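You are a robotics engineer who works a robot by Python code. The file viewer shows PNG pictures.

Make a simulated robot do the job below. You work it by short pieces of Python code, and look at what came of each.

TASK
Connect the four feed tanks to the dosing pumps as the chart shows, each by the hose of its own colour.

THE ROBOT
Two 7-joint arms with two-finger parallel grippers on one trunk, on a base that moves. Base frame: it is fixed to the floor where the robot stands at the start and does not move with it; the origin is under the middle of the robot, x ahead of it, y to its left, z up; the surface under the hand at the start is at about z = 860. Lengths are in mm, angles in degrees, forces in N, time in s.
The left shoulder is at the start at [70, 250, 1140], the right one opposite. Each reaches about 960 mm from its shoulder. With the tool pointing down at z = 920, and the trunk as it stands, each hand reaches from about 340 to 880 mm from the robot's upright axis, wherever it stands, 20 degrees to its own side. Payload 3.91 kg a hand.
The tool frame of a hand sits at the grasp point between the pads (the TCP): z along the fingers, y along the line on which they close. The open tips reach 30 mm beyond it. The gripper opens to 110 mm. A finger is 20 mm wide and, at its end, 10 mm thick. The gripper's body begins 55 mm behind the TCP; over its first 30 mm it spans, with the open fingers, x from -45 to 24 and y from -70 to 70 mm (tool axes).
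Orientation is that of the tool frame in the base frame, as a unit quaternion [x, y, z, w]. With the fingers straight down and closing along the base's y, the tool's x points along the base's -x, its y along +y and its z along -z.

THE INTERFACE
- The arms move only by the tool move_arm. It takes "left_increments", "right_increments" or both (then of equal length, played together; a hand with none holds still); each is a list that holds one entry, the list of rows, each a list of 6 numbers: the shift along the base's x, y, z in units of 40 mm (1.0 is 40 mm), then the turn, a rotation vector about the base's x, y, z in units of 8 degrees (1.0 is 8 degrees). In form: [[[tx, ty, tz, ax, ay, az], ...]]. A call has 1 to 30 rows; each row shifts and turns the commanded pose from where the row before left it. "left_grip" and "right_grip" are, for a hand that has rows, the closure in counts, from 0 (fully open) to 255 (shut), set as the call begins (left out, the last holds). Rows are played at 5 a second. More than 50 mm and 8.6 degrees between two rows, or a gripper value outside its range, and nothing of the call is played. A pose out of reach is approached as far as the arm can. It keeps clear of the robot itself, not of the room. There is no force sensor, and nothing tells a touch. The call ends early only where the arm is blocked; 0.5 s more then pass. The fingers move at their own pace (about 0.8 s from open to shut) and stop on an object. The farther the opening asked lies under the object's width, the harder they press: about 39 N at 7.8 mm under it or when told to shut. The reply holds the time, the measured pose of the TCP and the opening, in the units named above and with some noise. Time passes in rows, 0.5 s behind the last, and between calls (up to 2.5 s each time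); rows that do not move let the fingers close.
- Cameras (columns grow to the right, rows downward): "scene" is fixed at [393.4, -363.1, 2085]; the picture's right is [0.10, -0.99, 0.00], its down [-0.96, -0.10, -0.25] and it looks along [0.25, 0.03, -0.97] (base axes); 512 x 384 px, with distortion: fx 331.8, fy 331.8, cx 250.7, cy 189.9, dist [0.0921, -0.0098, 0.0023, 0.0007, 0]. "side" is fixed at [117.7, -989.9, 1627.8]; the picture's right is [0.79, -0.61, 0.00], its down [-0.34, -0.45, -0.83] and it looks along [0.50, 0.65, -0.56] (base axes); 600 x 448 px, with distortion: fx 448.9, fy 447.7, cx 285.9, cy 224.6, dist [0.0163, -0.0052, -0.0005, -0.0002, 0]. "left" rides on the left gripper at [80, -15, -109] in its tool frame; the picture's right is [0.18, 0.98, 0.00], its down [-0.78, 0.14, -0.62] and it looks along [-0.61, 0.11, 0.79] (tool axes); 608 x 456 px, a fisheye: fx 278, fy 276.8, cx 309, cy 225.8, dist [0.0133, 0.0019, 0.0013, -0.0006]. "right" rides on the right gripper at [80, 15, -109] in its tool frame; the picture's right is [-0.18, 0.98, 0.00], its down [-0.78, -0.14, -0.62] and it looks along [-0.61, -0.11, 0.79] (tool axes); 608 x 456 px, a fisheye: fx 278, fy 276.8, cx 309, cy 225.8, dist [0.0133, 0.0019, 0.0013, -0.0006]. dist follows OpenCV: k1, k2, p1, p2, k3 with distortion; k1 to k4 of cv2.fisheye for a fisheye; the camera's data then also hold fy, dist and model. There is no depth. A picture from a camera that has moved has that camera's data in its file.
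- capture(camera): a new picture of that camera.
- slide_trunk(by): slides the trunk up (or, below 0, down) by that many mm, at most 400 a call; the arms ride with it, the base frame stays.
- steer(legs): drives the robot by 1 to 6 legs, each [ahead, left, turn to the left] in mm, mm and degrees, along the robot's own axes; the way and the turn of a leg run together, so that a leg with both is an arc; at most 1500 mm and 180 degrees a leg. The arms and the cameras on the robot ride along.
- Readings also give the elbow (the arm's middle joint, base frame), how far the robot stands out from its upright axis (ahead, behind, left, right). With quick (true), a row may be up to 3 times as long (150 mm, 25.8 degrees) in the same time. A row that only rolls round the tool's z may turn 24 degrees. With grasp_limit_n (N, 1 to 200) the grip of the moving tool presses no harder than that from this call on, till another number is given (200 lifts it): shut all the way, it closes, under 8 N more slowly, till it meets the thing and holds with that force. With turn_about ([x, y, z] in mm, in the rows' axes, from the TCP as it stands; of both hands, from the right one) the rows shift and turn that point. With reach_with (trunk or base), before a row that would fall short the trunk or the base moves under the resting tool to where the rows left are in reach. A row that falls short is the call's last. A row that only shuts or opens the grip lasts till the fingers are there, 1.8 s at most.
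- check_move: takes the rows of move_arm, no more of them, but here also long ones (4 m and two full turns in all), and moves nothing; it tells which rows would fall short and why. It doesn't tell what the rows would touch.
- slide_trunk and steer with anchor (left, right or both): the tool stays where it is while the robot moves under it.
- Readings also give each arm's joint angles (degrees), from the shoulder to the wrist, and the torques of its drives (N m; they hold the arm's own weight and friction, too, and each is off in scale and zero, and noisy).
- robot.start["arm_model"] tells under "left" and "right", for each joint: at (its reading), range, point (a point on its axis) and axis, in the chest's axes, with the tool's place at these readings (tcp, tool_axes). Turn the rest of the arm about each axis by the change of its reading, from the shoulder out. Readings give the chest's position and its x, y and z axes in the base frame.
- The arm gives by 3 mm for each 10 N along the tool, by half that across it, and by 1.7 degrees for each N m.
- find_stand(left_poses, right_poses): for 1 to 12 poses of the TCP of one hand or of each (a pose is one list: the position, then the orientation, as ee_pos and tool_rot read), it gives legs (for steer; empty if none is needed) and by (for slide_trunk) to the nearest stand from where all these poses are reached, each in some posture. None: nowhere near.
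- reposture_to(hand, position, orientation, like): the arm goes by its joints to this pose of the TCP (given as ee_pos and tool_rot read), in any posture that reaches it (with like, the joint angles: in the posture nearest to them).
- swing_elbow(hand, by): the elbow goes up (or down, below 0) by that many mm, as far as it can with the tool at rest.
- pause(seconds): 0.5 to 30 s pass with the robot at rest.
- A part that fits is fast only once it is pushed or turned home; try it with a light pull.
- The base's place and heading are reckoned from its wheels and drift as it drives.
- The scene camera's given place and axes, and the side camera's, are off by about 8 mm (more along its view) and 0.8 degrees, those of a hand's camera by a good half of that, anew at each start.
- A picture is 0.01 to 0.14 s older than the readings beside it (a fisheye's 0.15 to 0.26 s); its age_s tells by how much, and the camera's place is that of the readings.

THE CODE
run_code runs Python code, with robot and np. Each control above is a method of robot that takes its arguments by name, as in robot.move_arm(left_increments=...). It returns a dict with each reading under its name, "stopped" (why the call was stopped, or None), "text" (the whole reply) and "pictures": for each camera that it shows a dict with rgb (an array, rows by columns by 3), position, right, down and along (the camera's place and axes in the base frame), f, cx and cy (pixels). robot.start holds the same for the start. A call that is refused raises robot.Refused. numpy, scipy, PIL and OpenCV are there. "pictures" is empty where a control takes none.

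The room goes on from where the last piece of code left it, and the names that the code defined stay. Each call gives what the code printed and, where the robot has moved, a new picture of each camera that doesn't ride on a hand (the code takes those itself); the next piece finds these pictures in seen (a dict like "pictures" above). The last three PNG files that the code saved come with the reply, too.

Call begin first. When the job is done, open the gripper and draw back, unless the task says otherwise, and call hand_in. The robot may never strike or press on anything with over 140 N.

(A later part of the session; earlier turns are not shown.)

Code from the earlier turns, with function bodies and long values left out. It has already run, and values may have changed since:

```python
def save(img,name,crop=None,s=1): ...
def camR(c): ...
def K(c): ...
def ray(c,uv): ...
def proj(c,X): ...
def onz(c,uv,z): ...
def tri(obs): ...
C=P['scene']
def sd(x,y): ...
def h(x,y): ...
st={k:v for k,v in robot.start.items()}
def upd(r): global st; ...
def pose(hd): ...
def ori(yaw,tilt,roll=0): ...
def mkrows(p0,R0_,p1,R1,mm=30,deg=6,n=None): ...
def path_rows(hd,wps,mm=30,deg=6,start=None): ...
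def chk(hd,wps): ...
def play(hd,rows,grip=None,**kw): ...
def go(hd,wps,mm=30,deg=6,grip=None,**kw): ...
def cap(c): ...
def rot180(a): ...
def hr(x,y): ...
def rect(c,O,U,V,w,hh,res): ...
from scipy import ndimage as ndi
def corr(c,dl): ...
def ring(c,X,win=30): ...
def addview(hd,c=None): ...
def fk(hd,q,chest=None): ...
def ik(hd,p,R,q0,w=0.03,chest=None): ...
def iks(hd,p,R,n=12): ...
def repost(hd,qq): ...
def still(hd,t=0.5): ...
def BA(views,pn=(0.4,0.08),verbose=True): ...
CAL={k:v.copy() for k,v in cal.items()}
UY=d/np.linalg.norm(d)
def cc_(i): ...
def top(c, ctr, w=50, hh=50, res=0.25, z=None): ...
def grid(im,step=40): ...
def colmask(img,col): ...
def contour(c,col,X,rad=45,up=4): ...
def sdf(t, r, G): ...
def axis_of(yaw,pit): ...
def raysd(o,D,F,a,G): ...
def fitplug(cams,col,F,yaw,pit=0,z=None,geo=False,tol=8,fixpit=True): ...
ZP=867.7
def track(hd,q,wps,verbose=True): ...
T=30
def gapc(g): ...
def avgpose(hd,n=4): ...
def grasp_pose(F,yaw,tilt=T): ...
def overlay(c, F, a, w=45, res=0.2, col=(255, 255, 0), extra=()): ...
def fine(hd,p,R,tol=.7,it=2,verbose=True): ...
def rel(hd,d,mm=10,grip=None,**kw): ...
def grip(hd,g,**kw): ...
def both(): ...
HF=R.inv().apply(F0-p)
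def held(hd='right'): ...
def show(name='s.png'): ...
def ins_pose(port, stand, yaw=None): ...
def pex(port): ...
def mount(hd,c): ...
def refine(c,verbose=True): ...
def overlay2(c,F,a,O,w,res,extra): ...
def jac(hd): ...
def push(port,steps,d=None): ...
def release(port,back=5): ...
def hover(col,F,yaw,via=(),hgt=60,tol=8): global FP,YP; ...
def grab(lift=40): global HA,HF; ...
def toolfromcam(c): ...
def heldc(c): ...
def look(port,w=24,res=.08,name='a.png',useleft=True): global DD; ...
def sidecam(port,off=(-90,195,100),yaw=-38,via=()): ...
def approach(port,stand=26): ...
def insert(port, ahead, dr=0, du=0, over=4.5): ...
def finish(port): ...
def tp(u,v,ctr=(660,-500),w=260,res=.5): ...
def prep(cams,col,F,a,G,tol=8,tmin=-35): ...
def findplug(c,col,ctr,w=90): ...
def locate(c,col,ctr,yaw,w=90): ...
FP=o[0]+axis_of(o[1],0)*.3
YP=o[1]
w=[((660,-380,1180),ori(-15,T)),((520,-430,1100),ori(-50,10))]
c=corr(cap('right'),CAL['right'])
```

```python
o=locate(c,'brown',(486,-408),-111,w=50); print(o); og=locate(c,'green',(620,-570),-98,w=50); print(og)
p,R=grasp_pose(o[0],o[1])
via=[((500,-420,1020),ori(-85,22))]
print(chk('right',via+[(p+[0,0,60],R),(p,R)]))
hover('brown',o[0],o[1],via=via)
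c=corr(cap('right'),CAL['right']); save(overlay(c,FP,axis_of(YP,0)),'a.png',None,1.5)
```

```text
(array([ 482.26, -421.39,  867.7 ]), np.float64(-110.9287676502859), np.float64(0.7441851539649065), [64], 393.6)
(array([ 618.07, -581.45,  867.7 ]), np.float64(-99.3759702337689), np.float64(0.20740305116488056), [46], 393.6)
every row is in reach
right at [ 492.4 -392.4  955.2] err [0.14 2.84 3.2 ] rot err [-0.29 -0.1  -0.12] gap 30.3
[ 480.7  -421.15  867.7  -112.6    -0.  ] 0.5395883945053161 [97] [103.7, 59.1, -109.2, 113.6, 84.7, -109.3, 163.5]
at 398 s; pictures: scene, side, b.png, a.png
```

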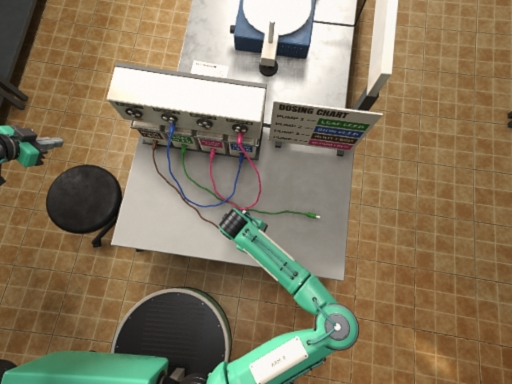

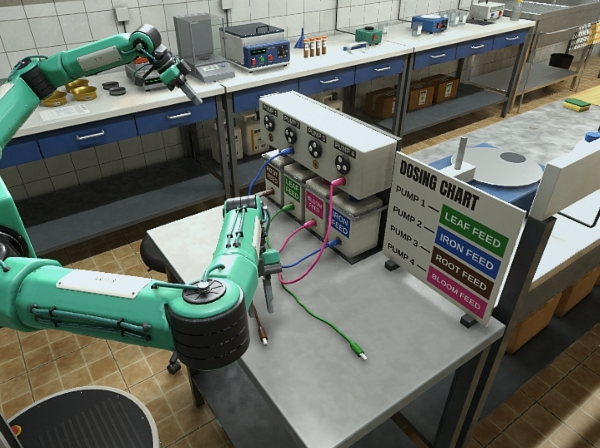

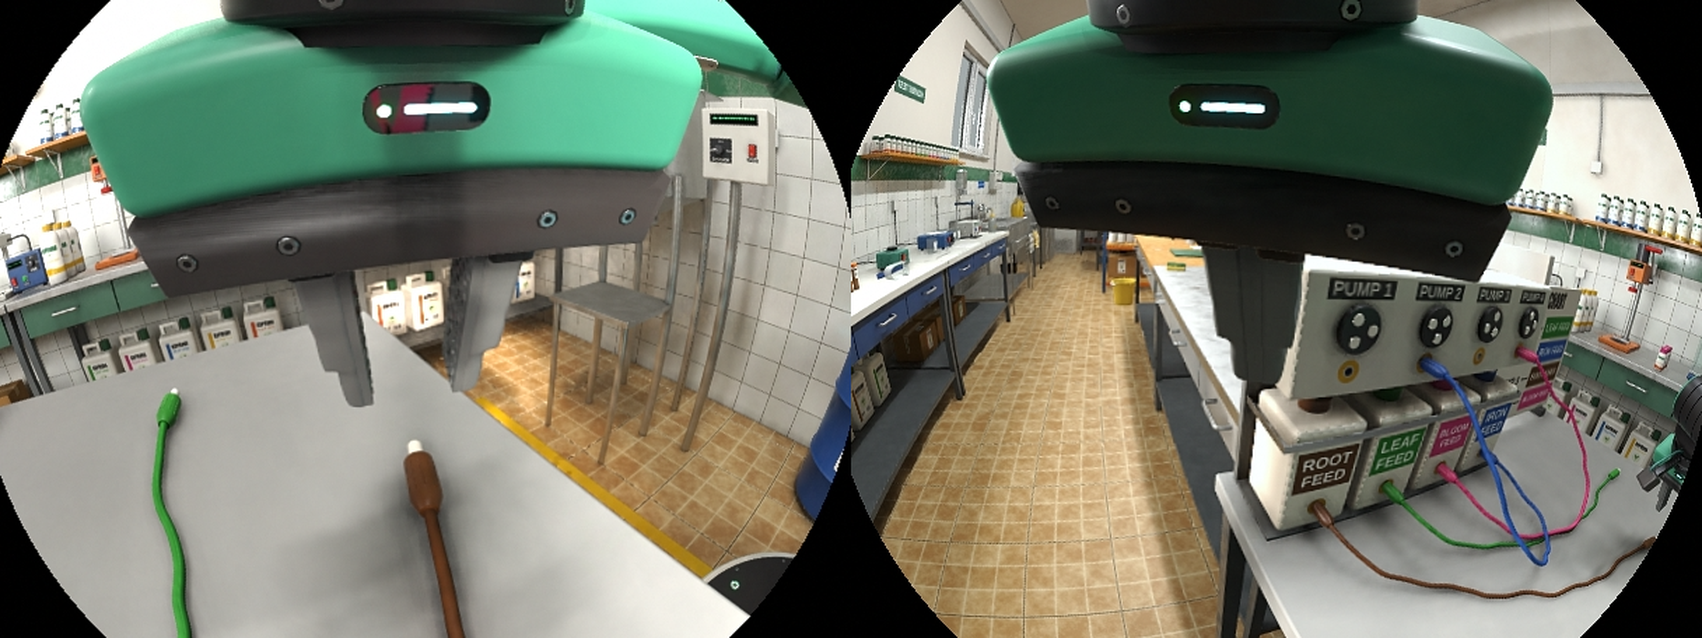

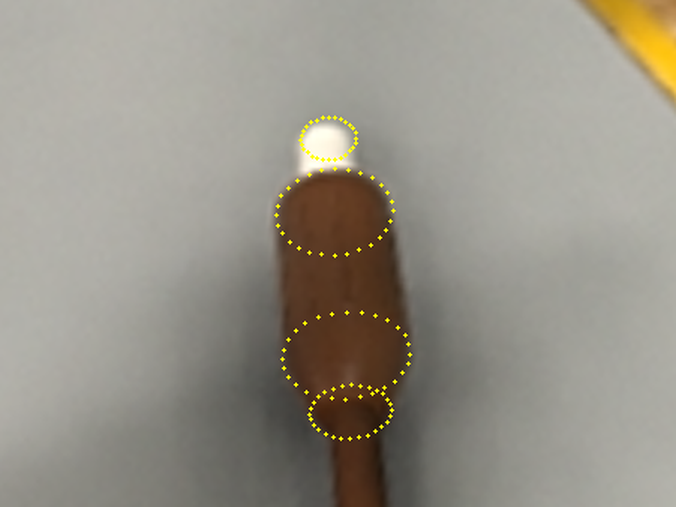

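```python
FP=FP-axis_of(YP,0)*.5; YP=-112
grab(lift=30); HF[1]=0; print(st['right_joint angles'])
p,R=ins_pose('p3',70)
w=[((500,-330,1000),ori(-85,T)),((550,-250,1130),ori(-40,T)),((650,-185,1150),ori(-10,T)),(p,R)]
t=chk('right',w); print(t)
if 'every' in t and st['right_finger_gap']>13:
    go('right',w,mm=20,deg=5); still('right'); show(); print(st['right_joint angles'],st['right_finger_gap'])
    cr,cl=both(); save(np.hstack([rot180(cr['rgb']),rot180(cl['rgb'])]),'b.png',None,1.4)
```

```text
right at [ 492.6 -395.6  904.3] err [ 1.22 -0.87 -2.7 ] rot err [0.08 0.18 0.35] gap 30.3
  fine right [ 492.2 -395.3  909.2] left over [-0.82  0.57 -2.2 ] [ 0.29 -0.12  0.13] it 1
  fine right [ 491.8 -396.1  894.1] left over [-0.42  1.37 -2.1 ] [-0.3   0.31  0.05] it 2
gap 14.5
HF [-11.03   0.5   35.88]
gap 14.5
[101.7, 59.1, -111.0, 113.2, 83.3, -106.1, 164.7]
every row is in reach
right at [ 737.9 -175.  1114. ] err [3.89 0.38 0.3 ] rot err [-0.13  0.1   0.09] gap 14.5
[110.3, 32.8, -99.6, 86.3, 81.1, -76.0, 58.5] 14.5
at 413 s; pictures: scene, side, a.png, s.png, b.png
```

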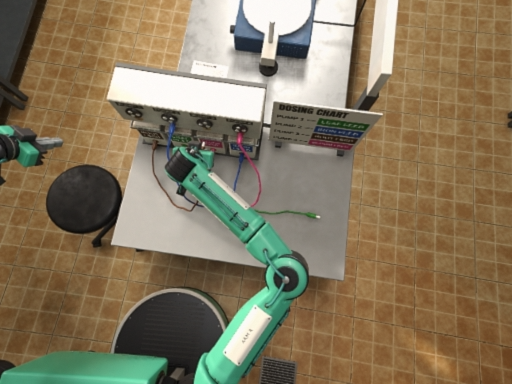

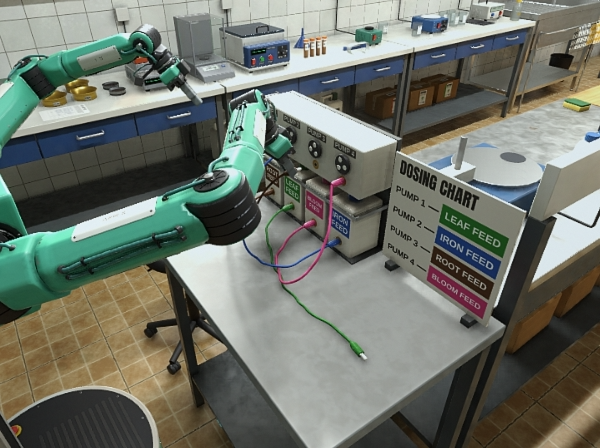

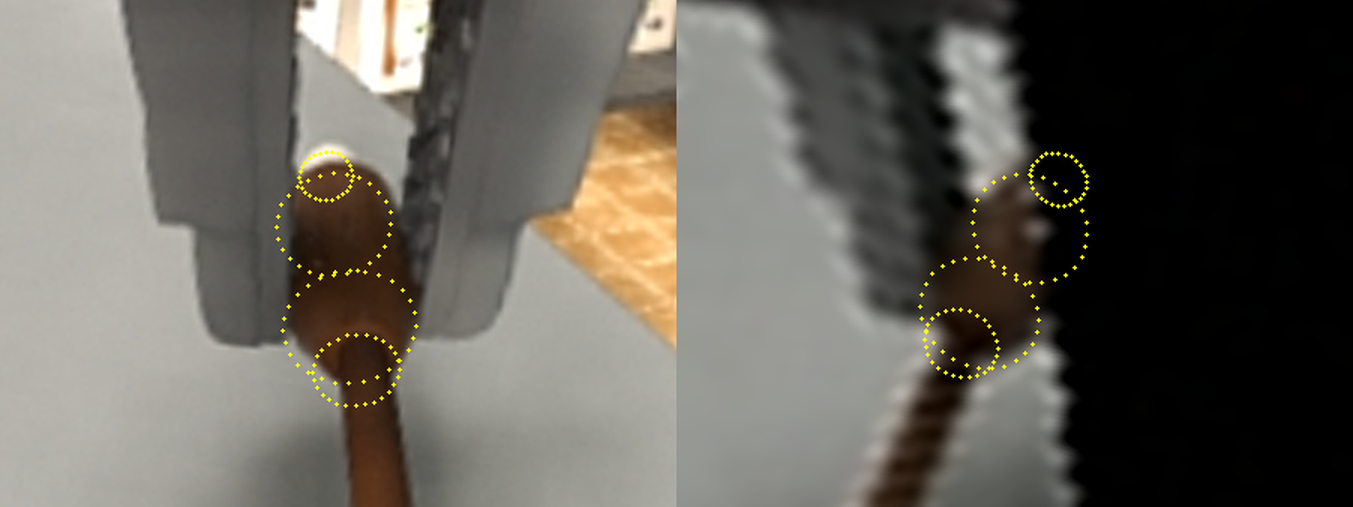

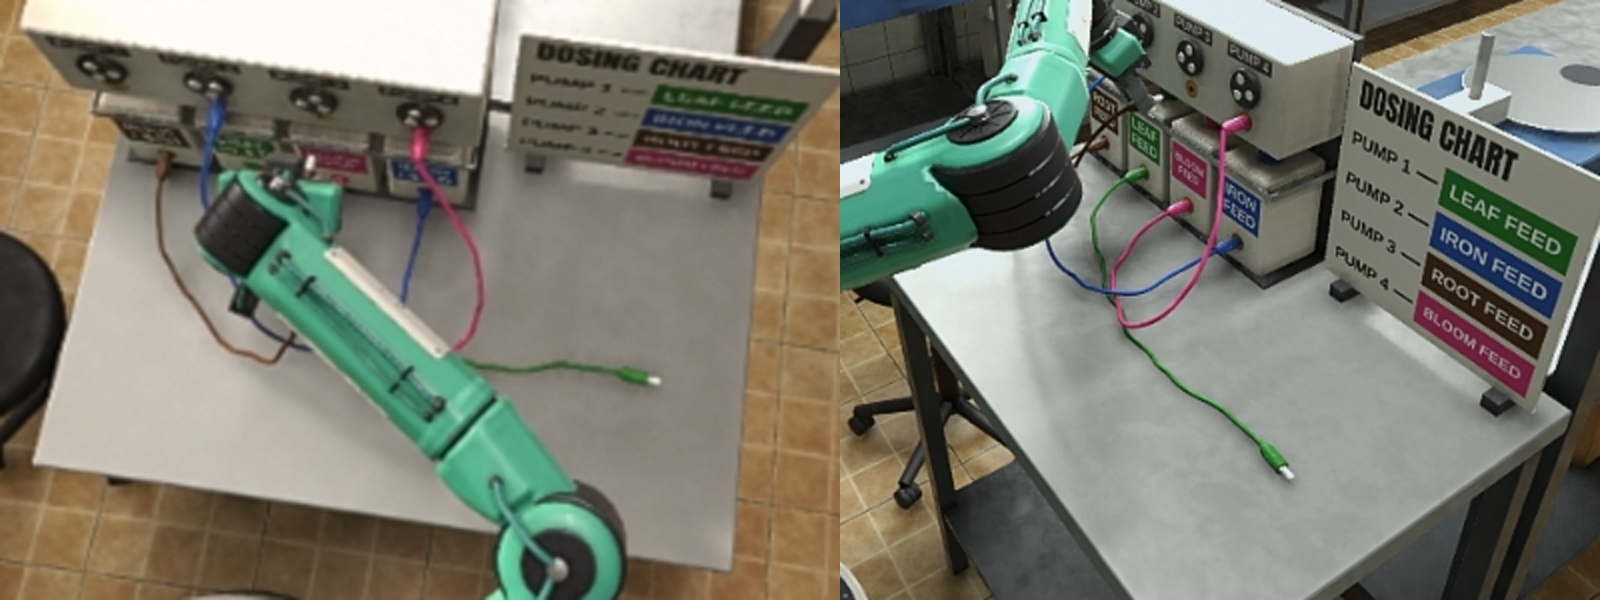

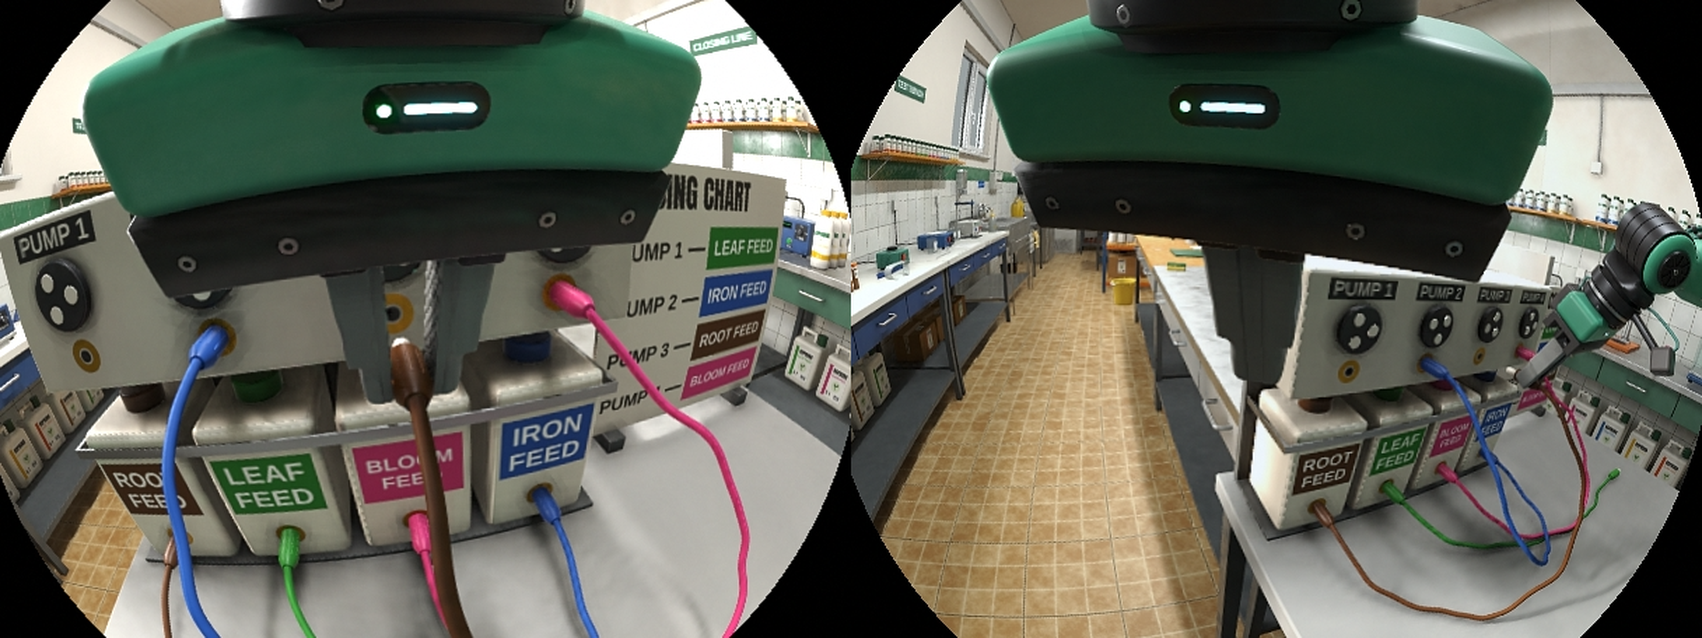

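```python
approach('p3'); sidecam('p3',off=(-88,205,105),yaw=-40)
cr,cl=look('p3')
```

```text
right at [ 761.3 -178.  1112.9] err [-1.65 -0.82 -0.8 ] rot err [-0.1   0.1  -0.02] gap 14.5
left at [ 745.8   24.7 1194.6] err [2.49 1.14 1.46] rot err [ 0.13 -0.1  -0.16] gap 0.0
refine ['p1'] [-0.24 -0.15  0.29  0.01 -0.09 -0.04] res 0.017306425402580317
refine ['p1'] [ 0.13  0.52  0.11 -0.11  0.02  0.04] res 0.023142840804752044
by readings (ahead,right,up) -27.3 -0.5 0.9 gap 14.5
TIP by camera (ahead,right,up) [-11.51   1.79   0.96] axis right/up deg [ 0.19 -0.08]
at 418 s; pictures: scene, side, a.png
```

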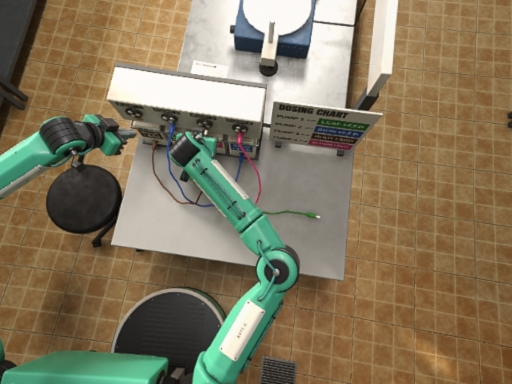

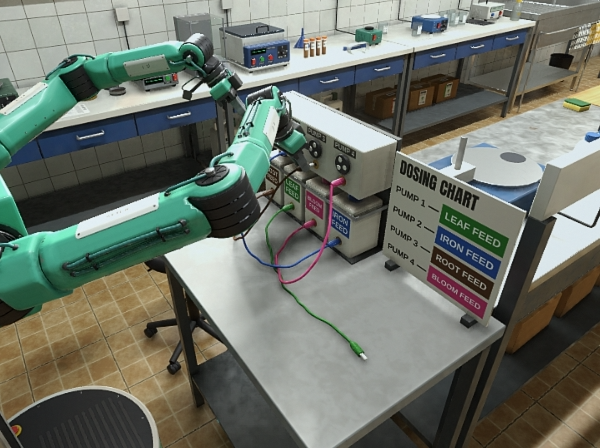

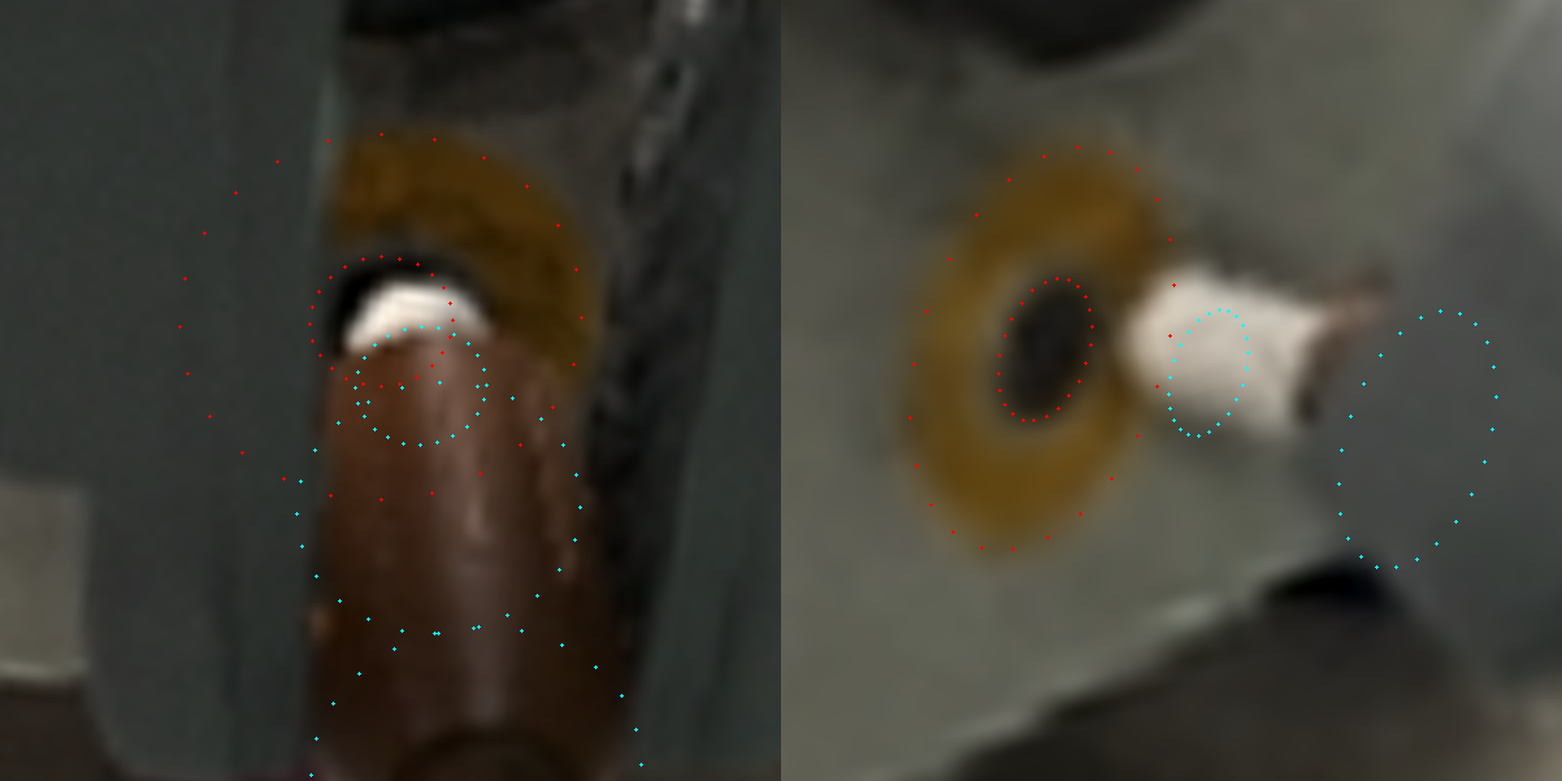

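```python
HF=HF+ori(0,T).inv().apply([3.5,0,1.55])
rel('right',-UY*.8+[0,0,-2.3])
cr,cl=look('p3')
F,a=heldc(cr)
save(np.hstack([overlay2(c,F,a,F-a*10,36,.11,pex('p3')) for c in (cr,cl)]),'b.png',None,1.2)
```

```text
refine ['p1'] [-0.03  0.04  0.05 -0.01 -0.01  0.01] res 0.002685133918362226
refine ['p1', 'p3'] [ 0.25  0.63 -0.43 -0.08 -0.05  0.11] res 0.057512568325705615
by readings (ahead,right,up) -22.8 -1.5 0.1 gap 14.5
TIP by camera (ahead,right,up) [-8.26 -0.1   0.45] axis right/up deg [0.21 0.04]
at 420 s; pictures: scene, side, a.png, b.png
```

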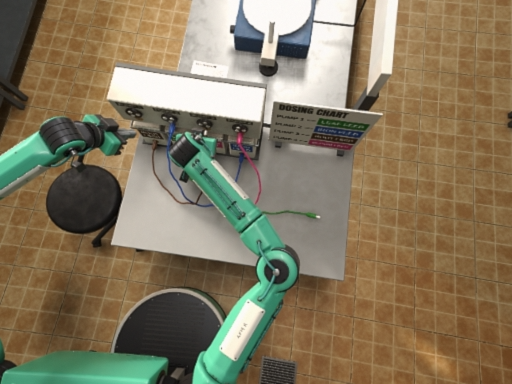

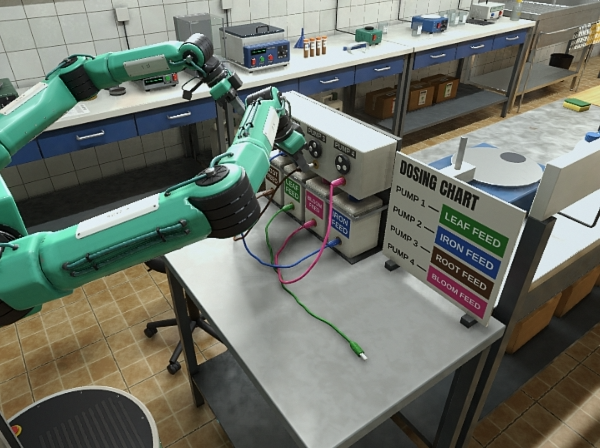

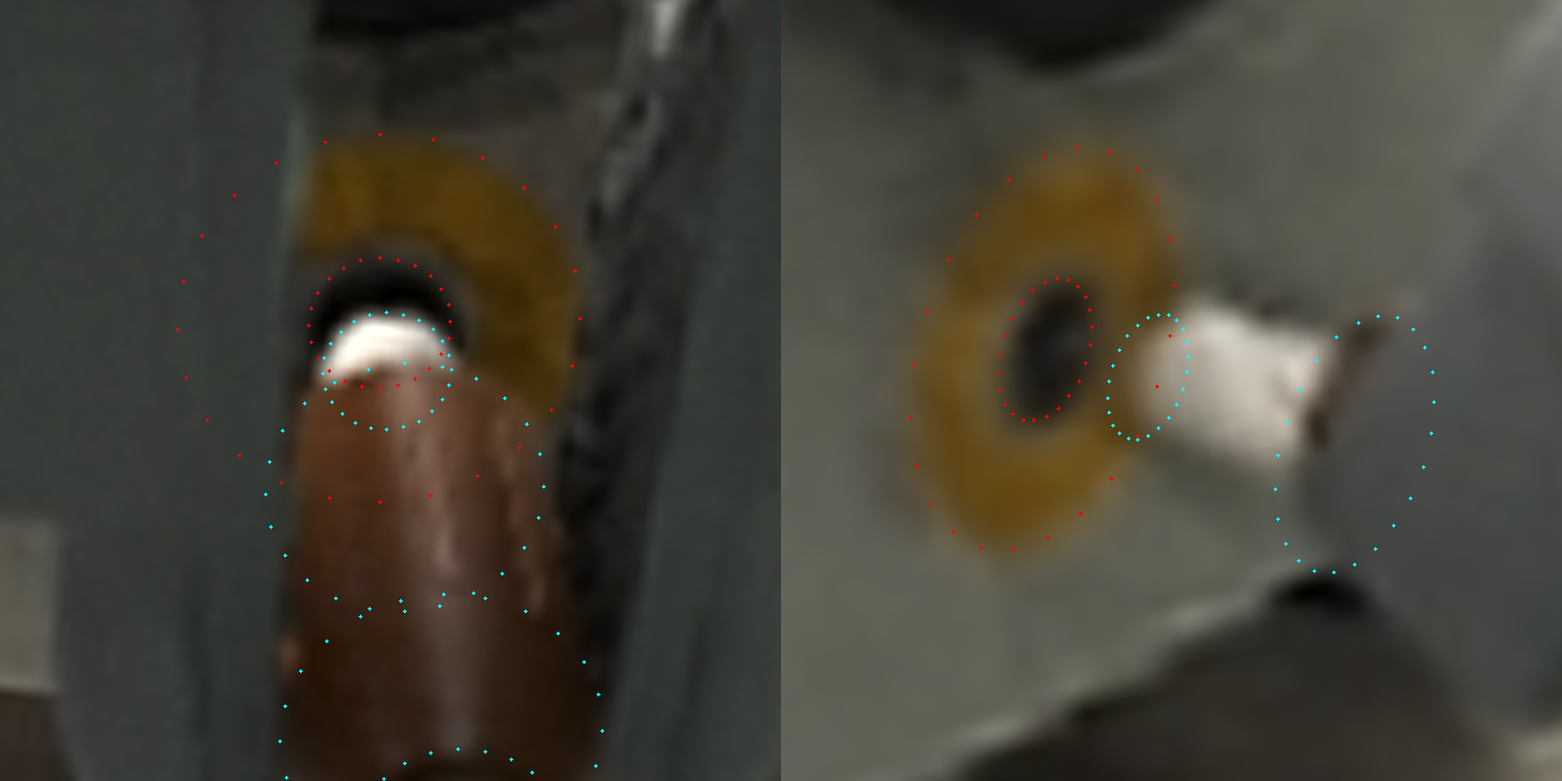

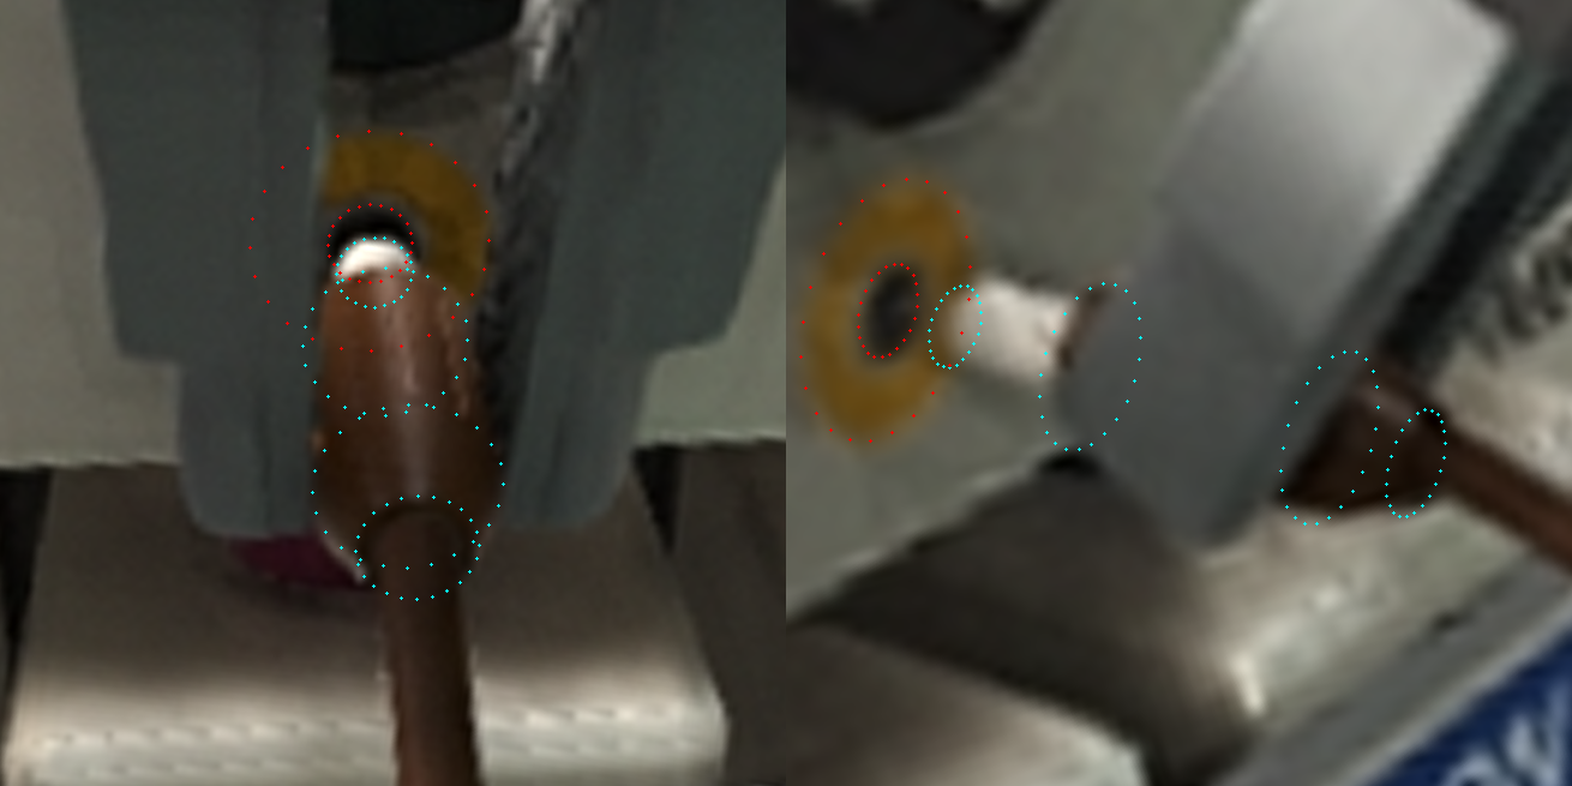

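```python
HF=HF+ori(0,T).inv().apply([-1.5,0,.4])
cr,cl=insert('p3',DD[0]-1.5,.3,-.6)
```

```text
cmd -16.0  plug -14.3 -2.1 -0.5  force -1 -0 0 gap 14.5
cmd -13.0  plug -12.3 -0.5 0.8  force 1 -2 1 gap 14.5
cmd -10.0  plug -11.0 0.0 -0.7  force 6 -2 1 gap 14.5
cmd -7.0  plug -7.9 -1.8 0.5  force 4 -2 3 gap 14.5
cmd -4.5  plug -5.0 -0.9 0.2  force 5 -2 3 gap 14.5
cmd -2.0  plug -5.0 -0.3 -0.2  force 9 -0 2 gap 14.5
cmd 0.0  plug -3.0 -0.1 0.2  force 11 -3 2 gap 14.5
cmd 2.0  plug -1.4 0.7 0.3  force 10 -3 2 gap 14.5
cmd 4.5  plug 0.8 -0.1 0.4  force 13 -3 2 gap 14.5
refine ['p1'] [-0.15  0.23  0.3  -0.04 -0.07  0.04] res 0.01350916379340106
refine ['p1'] [-0.09  0.25  0.1  -0.06 -0.02  0.01] res 0.01160377247012434
by readings (ahead,right,up) 0.8 -0.1 0.4 gap 14.5
TIP by camera (ahead,right,up) [15.63  0.48 -0.59] axis right/up deg [ 0.2  -0.59]
at 427 s; pictures: scene, side, a.png
```

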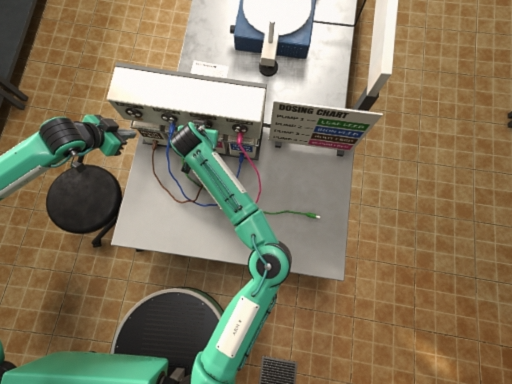

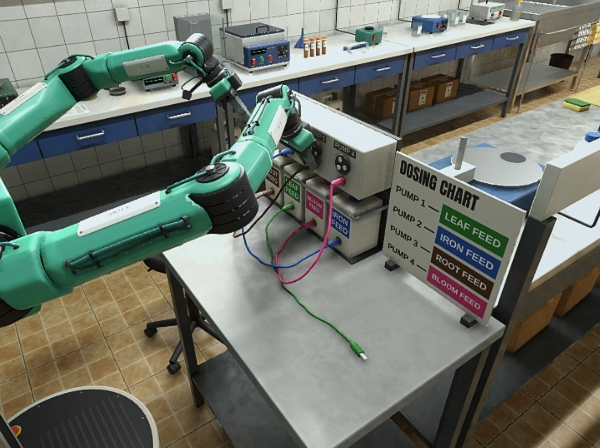

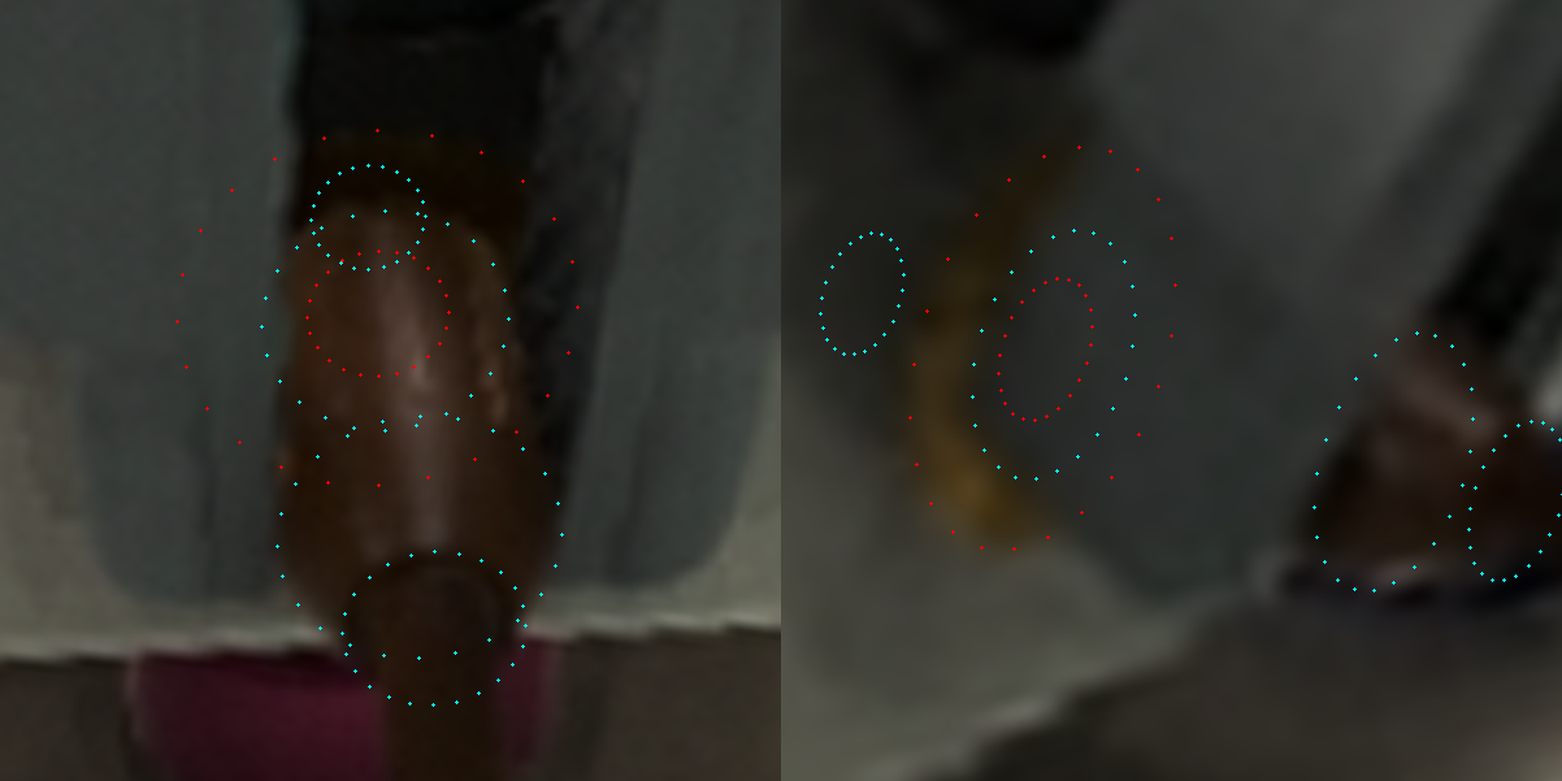

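```python
finish('p3')
```

```text
cmd 2.0  plug 0.7 -0.2 0.5  force 4 -1 1 gap 14.5
cmd -1.0  plug 0.8 -0.1 0.5  force -6 2 0 gap 14.5
cmd -4.5  plug 0.8 -0.1 0.4  force -11 1 -1 gap 14.5
cmd -6.5  plug 0.6 -1.5 -0.5  force -19 3 -2 gap 14.5
cmd -8.0  plug 0.5 -1.5 -0.6  force -26 4 -2 gap 14.5
gap 31.3
refine ['p1'] [-0.14  0.25  0.26 -0.06 -0.07  0.04] res 0.01393633377725223
refine ['p1'] [ 0.29  0.32 -0.   -0.06  0.06  0.04] res 0.013735493981755553
at 434 s; pictures: scene, side, a.png, s.png
```

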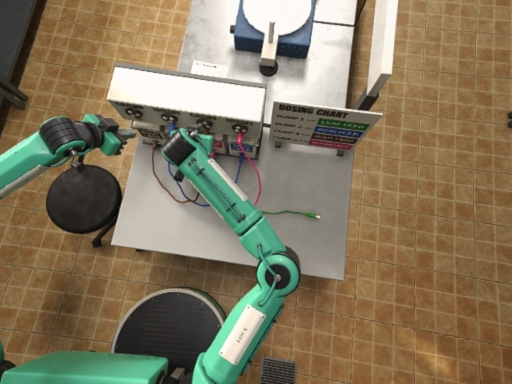

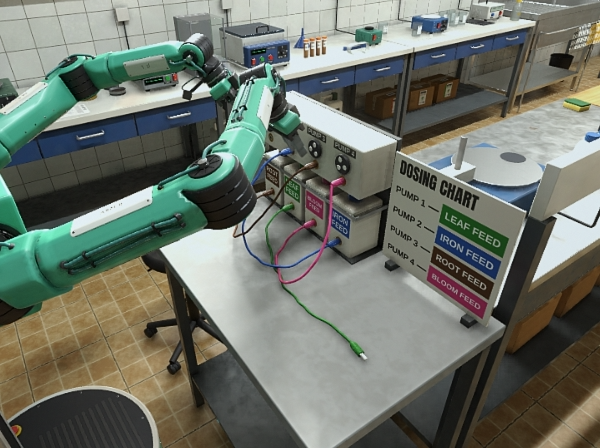

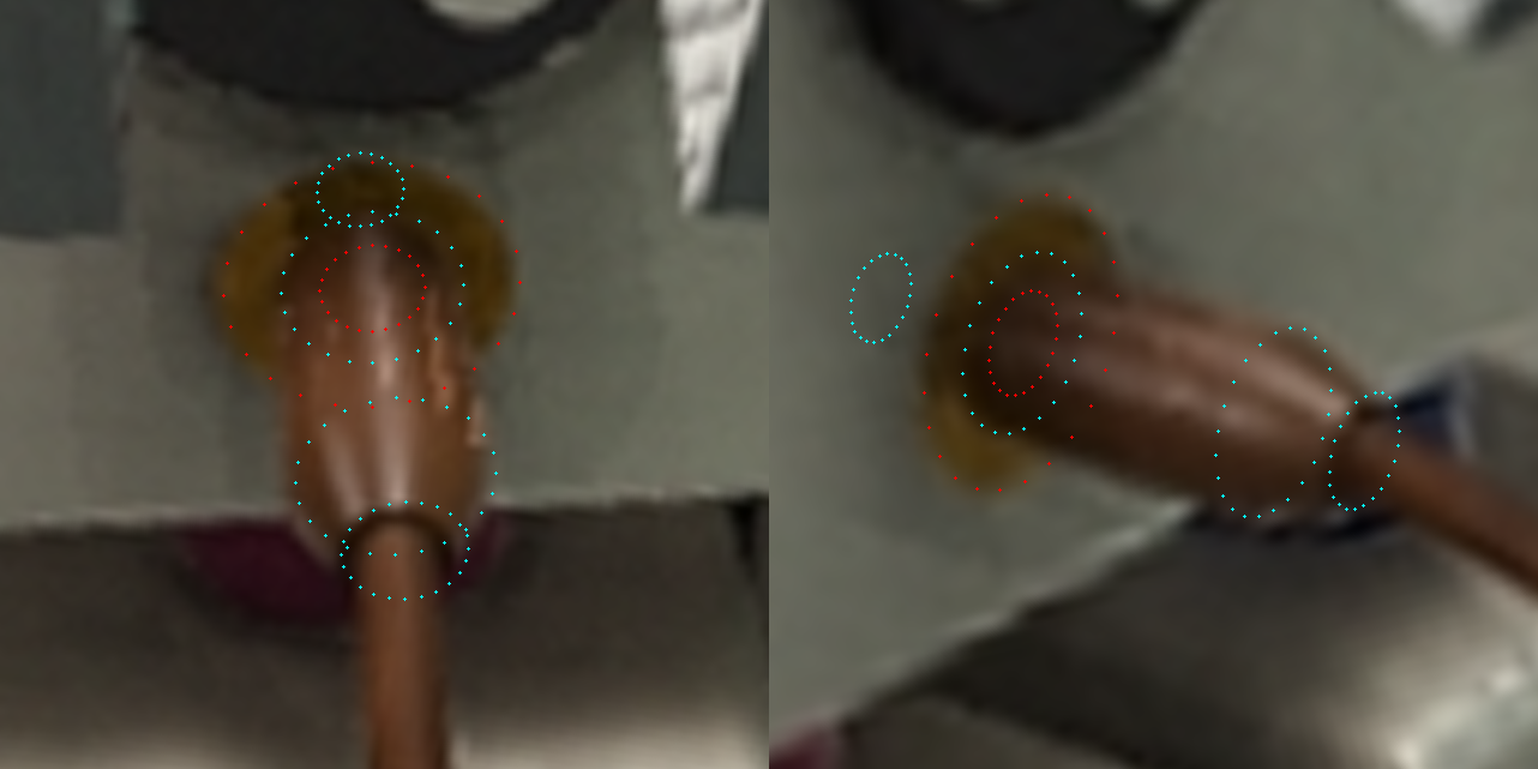

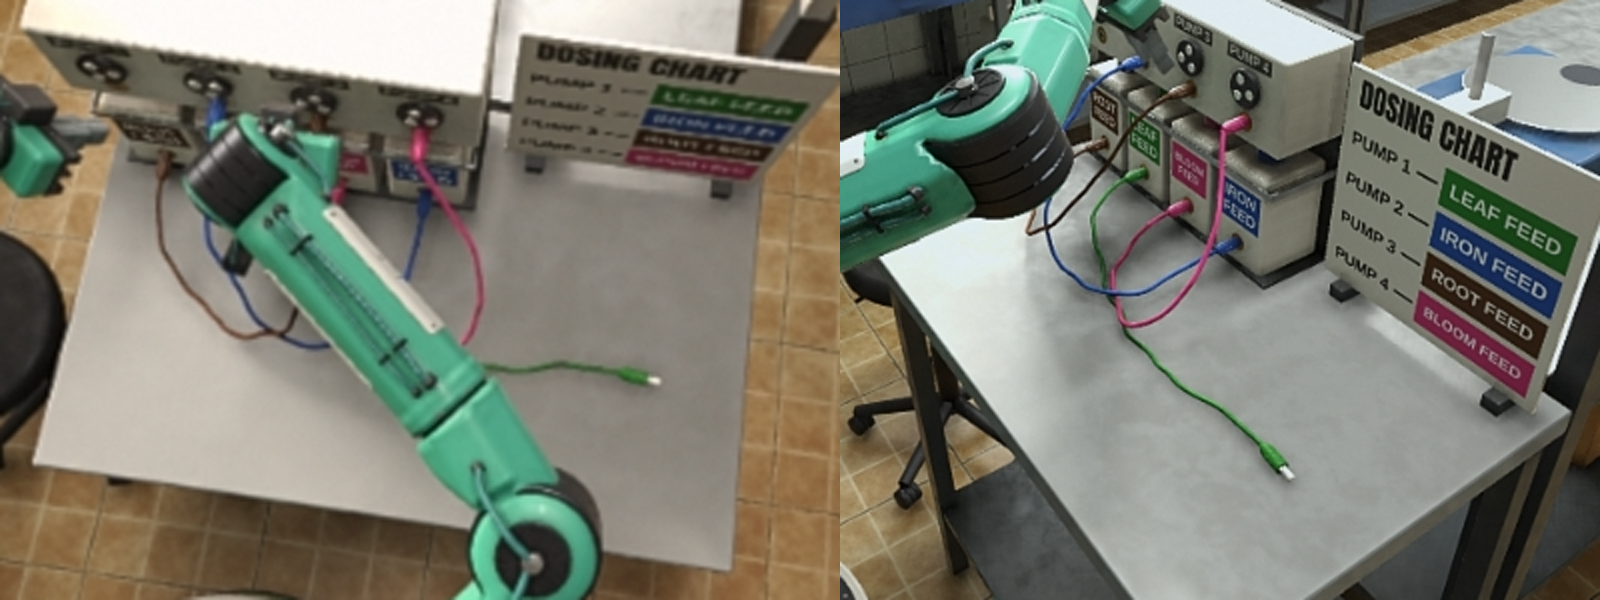

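```python
go('left',[((700,230,1200),ori(-35,35))])
w=[((660,-300,1200),ori(-10,T)),((560,-470,1160),ori(-45,T))]
print(chk('right',w)); go('right',w,grip=gapc(40)); still('right')
cr,cl=both(); sc=cap('scene'); sdv=cap('side')
# hose line in 3D: voxels that show the hose's colour in all of several views
def carve(col,cams,box,res=4,thr=.6):
    g=np.stack(np.meshgrid(*[np.arange(a,b,res) for a,b in box],indexing='ij'),-1).reshape(-1,3).astype(float)
    for c,dil in cams:
        m=ndi.binary_dilation(colmask(c['rgb'],col)>thr,iterations=dil); u=np.round(np.atleast_2d(proj(c,g))).astype(int)
        ok=(u[:,0]>=0)&(u[:,0]<m.shape[1])&(u[:,1]>=0)&(u[:,1]<m.shape[0]); k=np.zeros(len(g),bool); k[ok]=m[u[ok,1],u[ok,0]]; g=g[k]
    return g
save(np.hstack([rot180(cr['rgb']),rot180(cl['rgb'])]),'b.png',None,1.4); show()
g=carve('pink',[(cl,1),(sdv,3)],[(560,790),(-460,-230),(860,1100)])
for z in range(860,1100,30):
    k=g[(g[:,2]>=z)&(g[:,2]<z+30)]
    if len(k): print(z,k.min(0),k.max(0))
```

```text
left at [ 699.8  232.8 1197. ] err [-0.2  2.8 -3. ] rot err [-0.13  0.26  0.03] gap 0.0
every row is in reach
right at [ 559.  -469.7 1159. ] err [-1.   0.3 -1. ] rot err [-0.43 -0.06  0.09] gap 40.5
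860 [ 616. -348.  860.] [ 676. -232.  888.]
890 [ 616. -372.  892.] [ 652. -276.  916.]
920 [ 620. -384.  920.] [ 676. -272.  948.]
950 [ 628. -388.  952.] [ 704. -280.  976.]
980 [ 648. -384.  980.] [ 788. -264. 1008.]
1010 [ 716. -376. 1012.] [ 788. -232. 1036.]
1040 [ 720. -344. 1040.] [ 788. -232. 1068.]
1070 [ 752. -320. 1072.] [ 788. -256. 1096.]
at 440 s; pictures: scene, side, b.png, s.png
```

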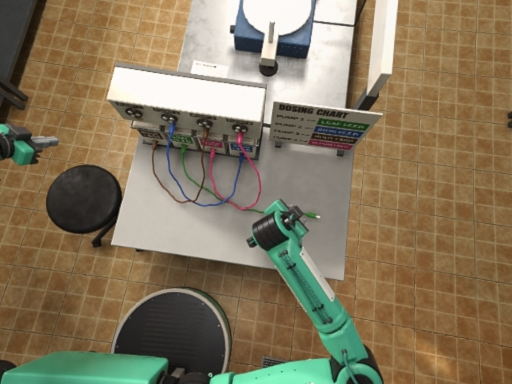

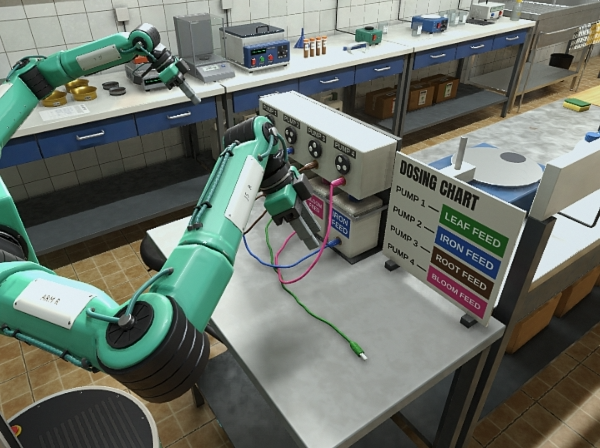

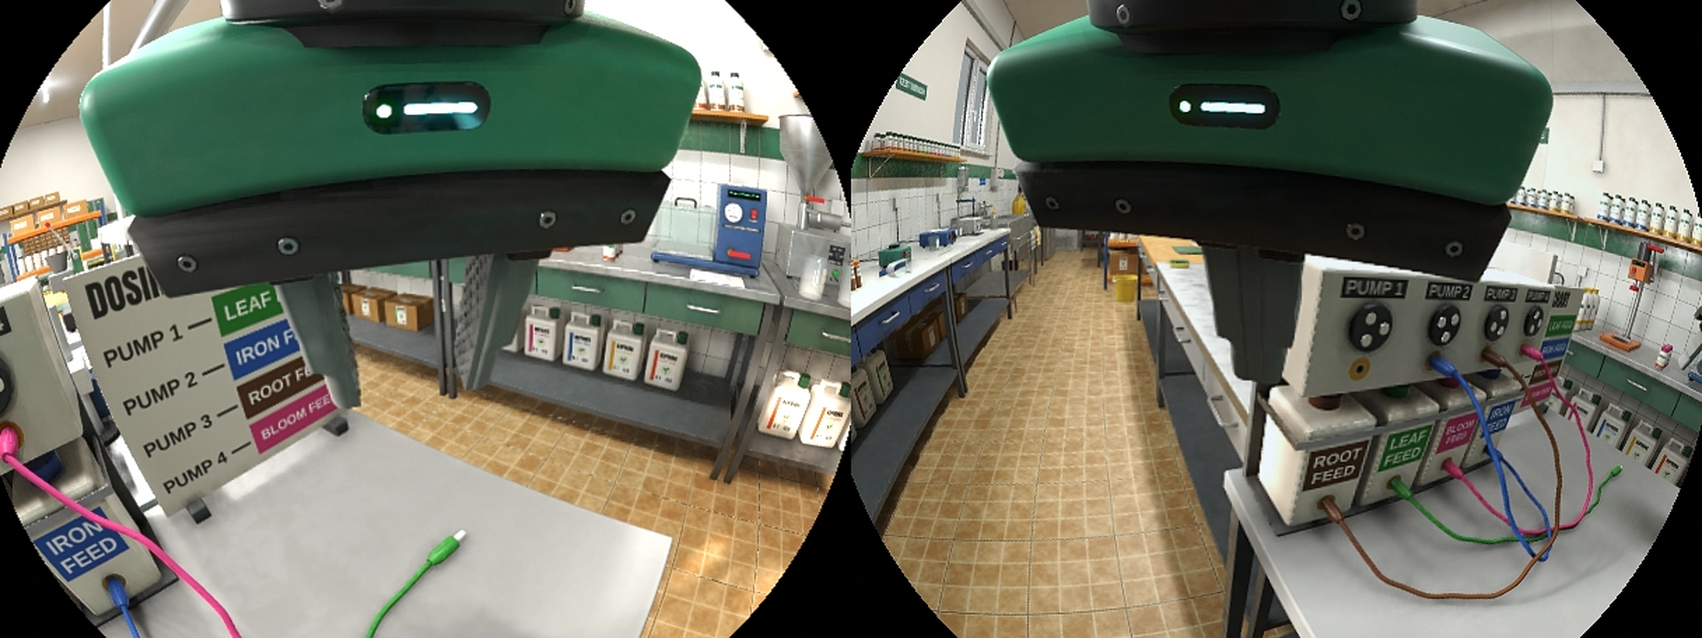

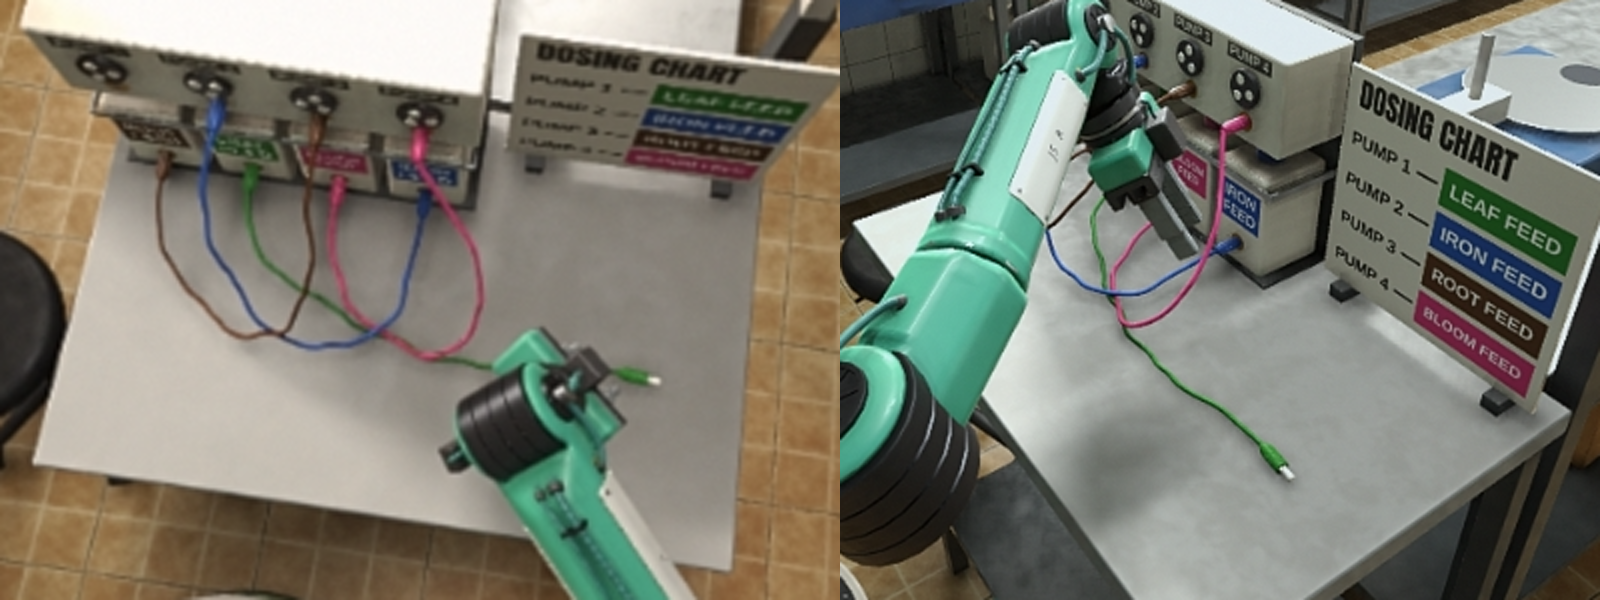

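```python
p,R=grasp_pose(og[0],-87)
w=[((590,-540,1060),ori(-70,T)),(p+[0,0,60],R)]
print(chk('right',w)); go('right',w,grip=gapc(32)); still('right')
c=corr(cap('right'),CAL['right']); o=locate(c,'green',og[0][:2],og[1],w=60); print(o)
save(overlay(c,o[0],axis_of(o[1],0)),'a.png',None,1.5); show()
```

```text
every row is in reach
right at [ 617.7 -558.   954.3] err [ 1.1  -4.51  2.3 ] rot err [ 0.34 -0.2  -0.01] gap 31.0
(array([ 617.51, -580.69,  867.7 ]), np.float64(-99.03792593493775), np.float64(0.40242547355676545), [104], 442.4)
at 442 s; pictures: scene, side, a.png, s.png
```

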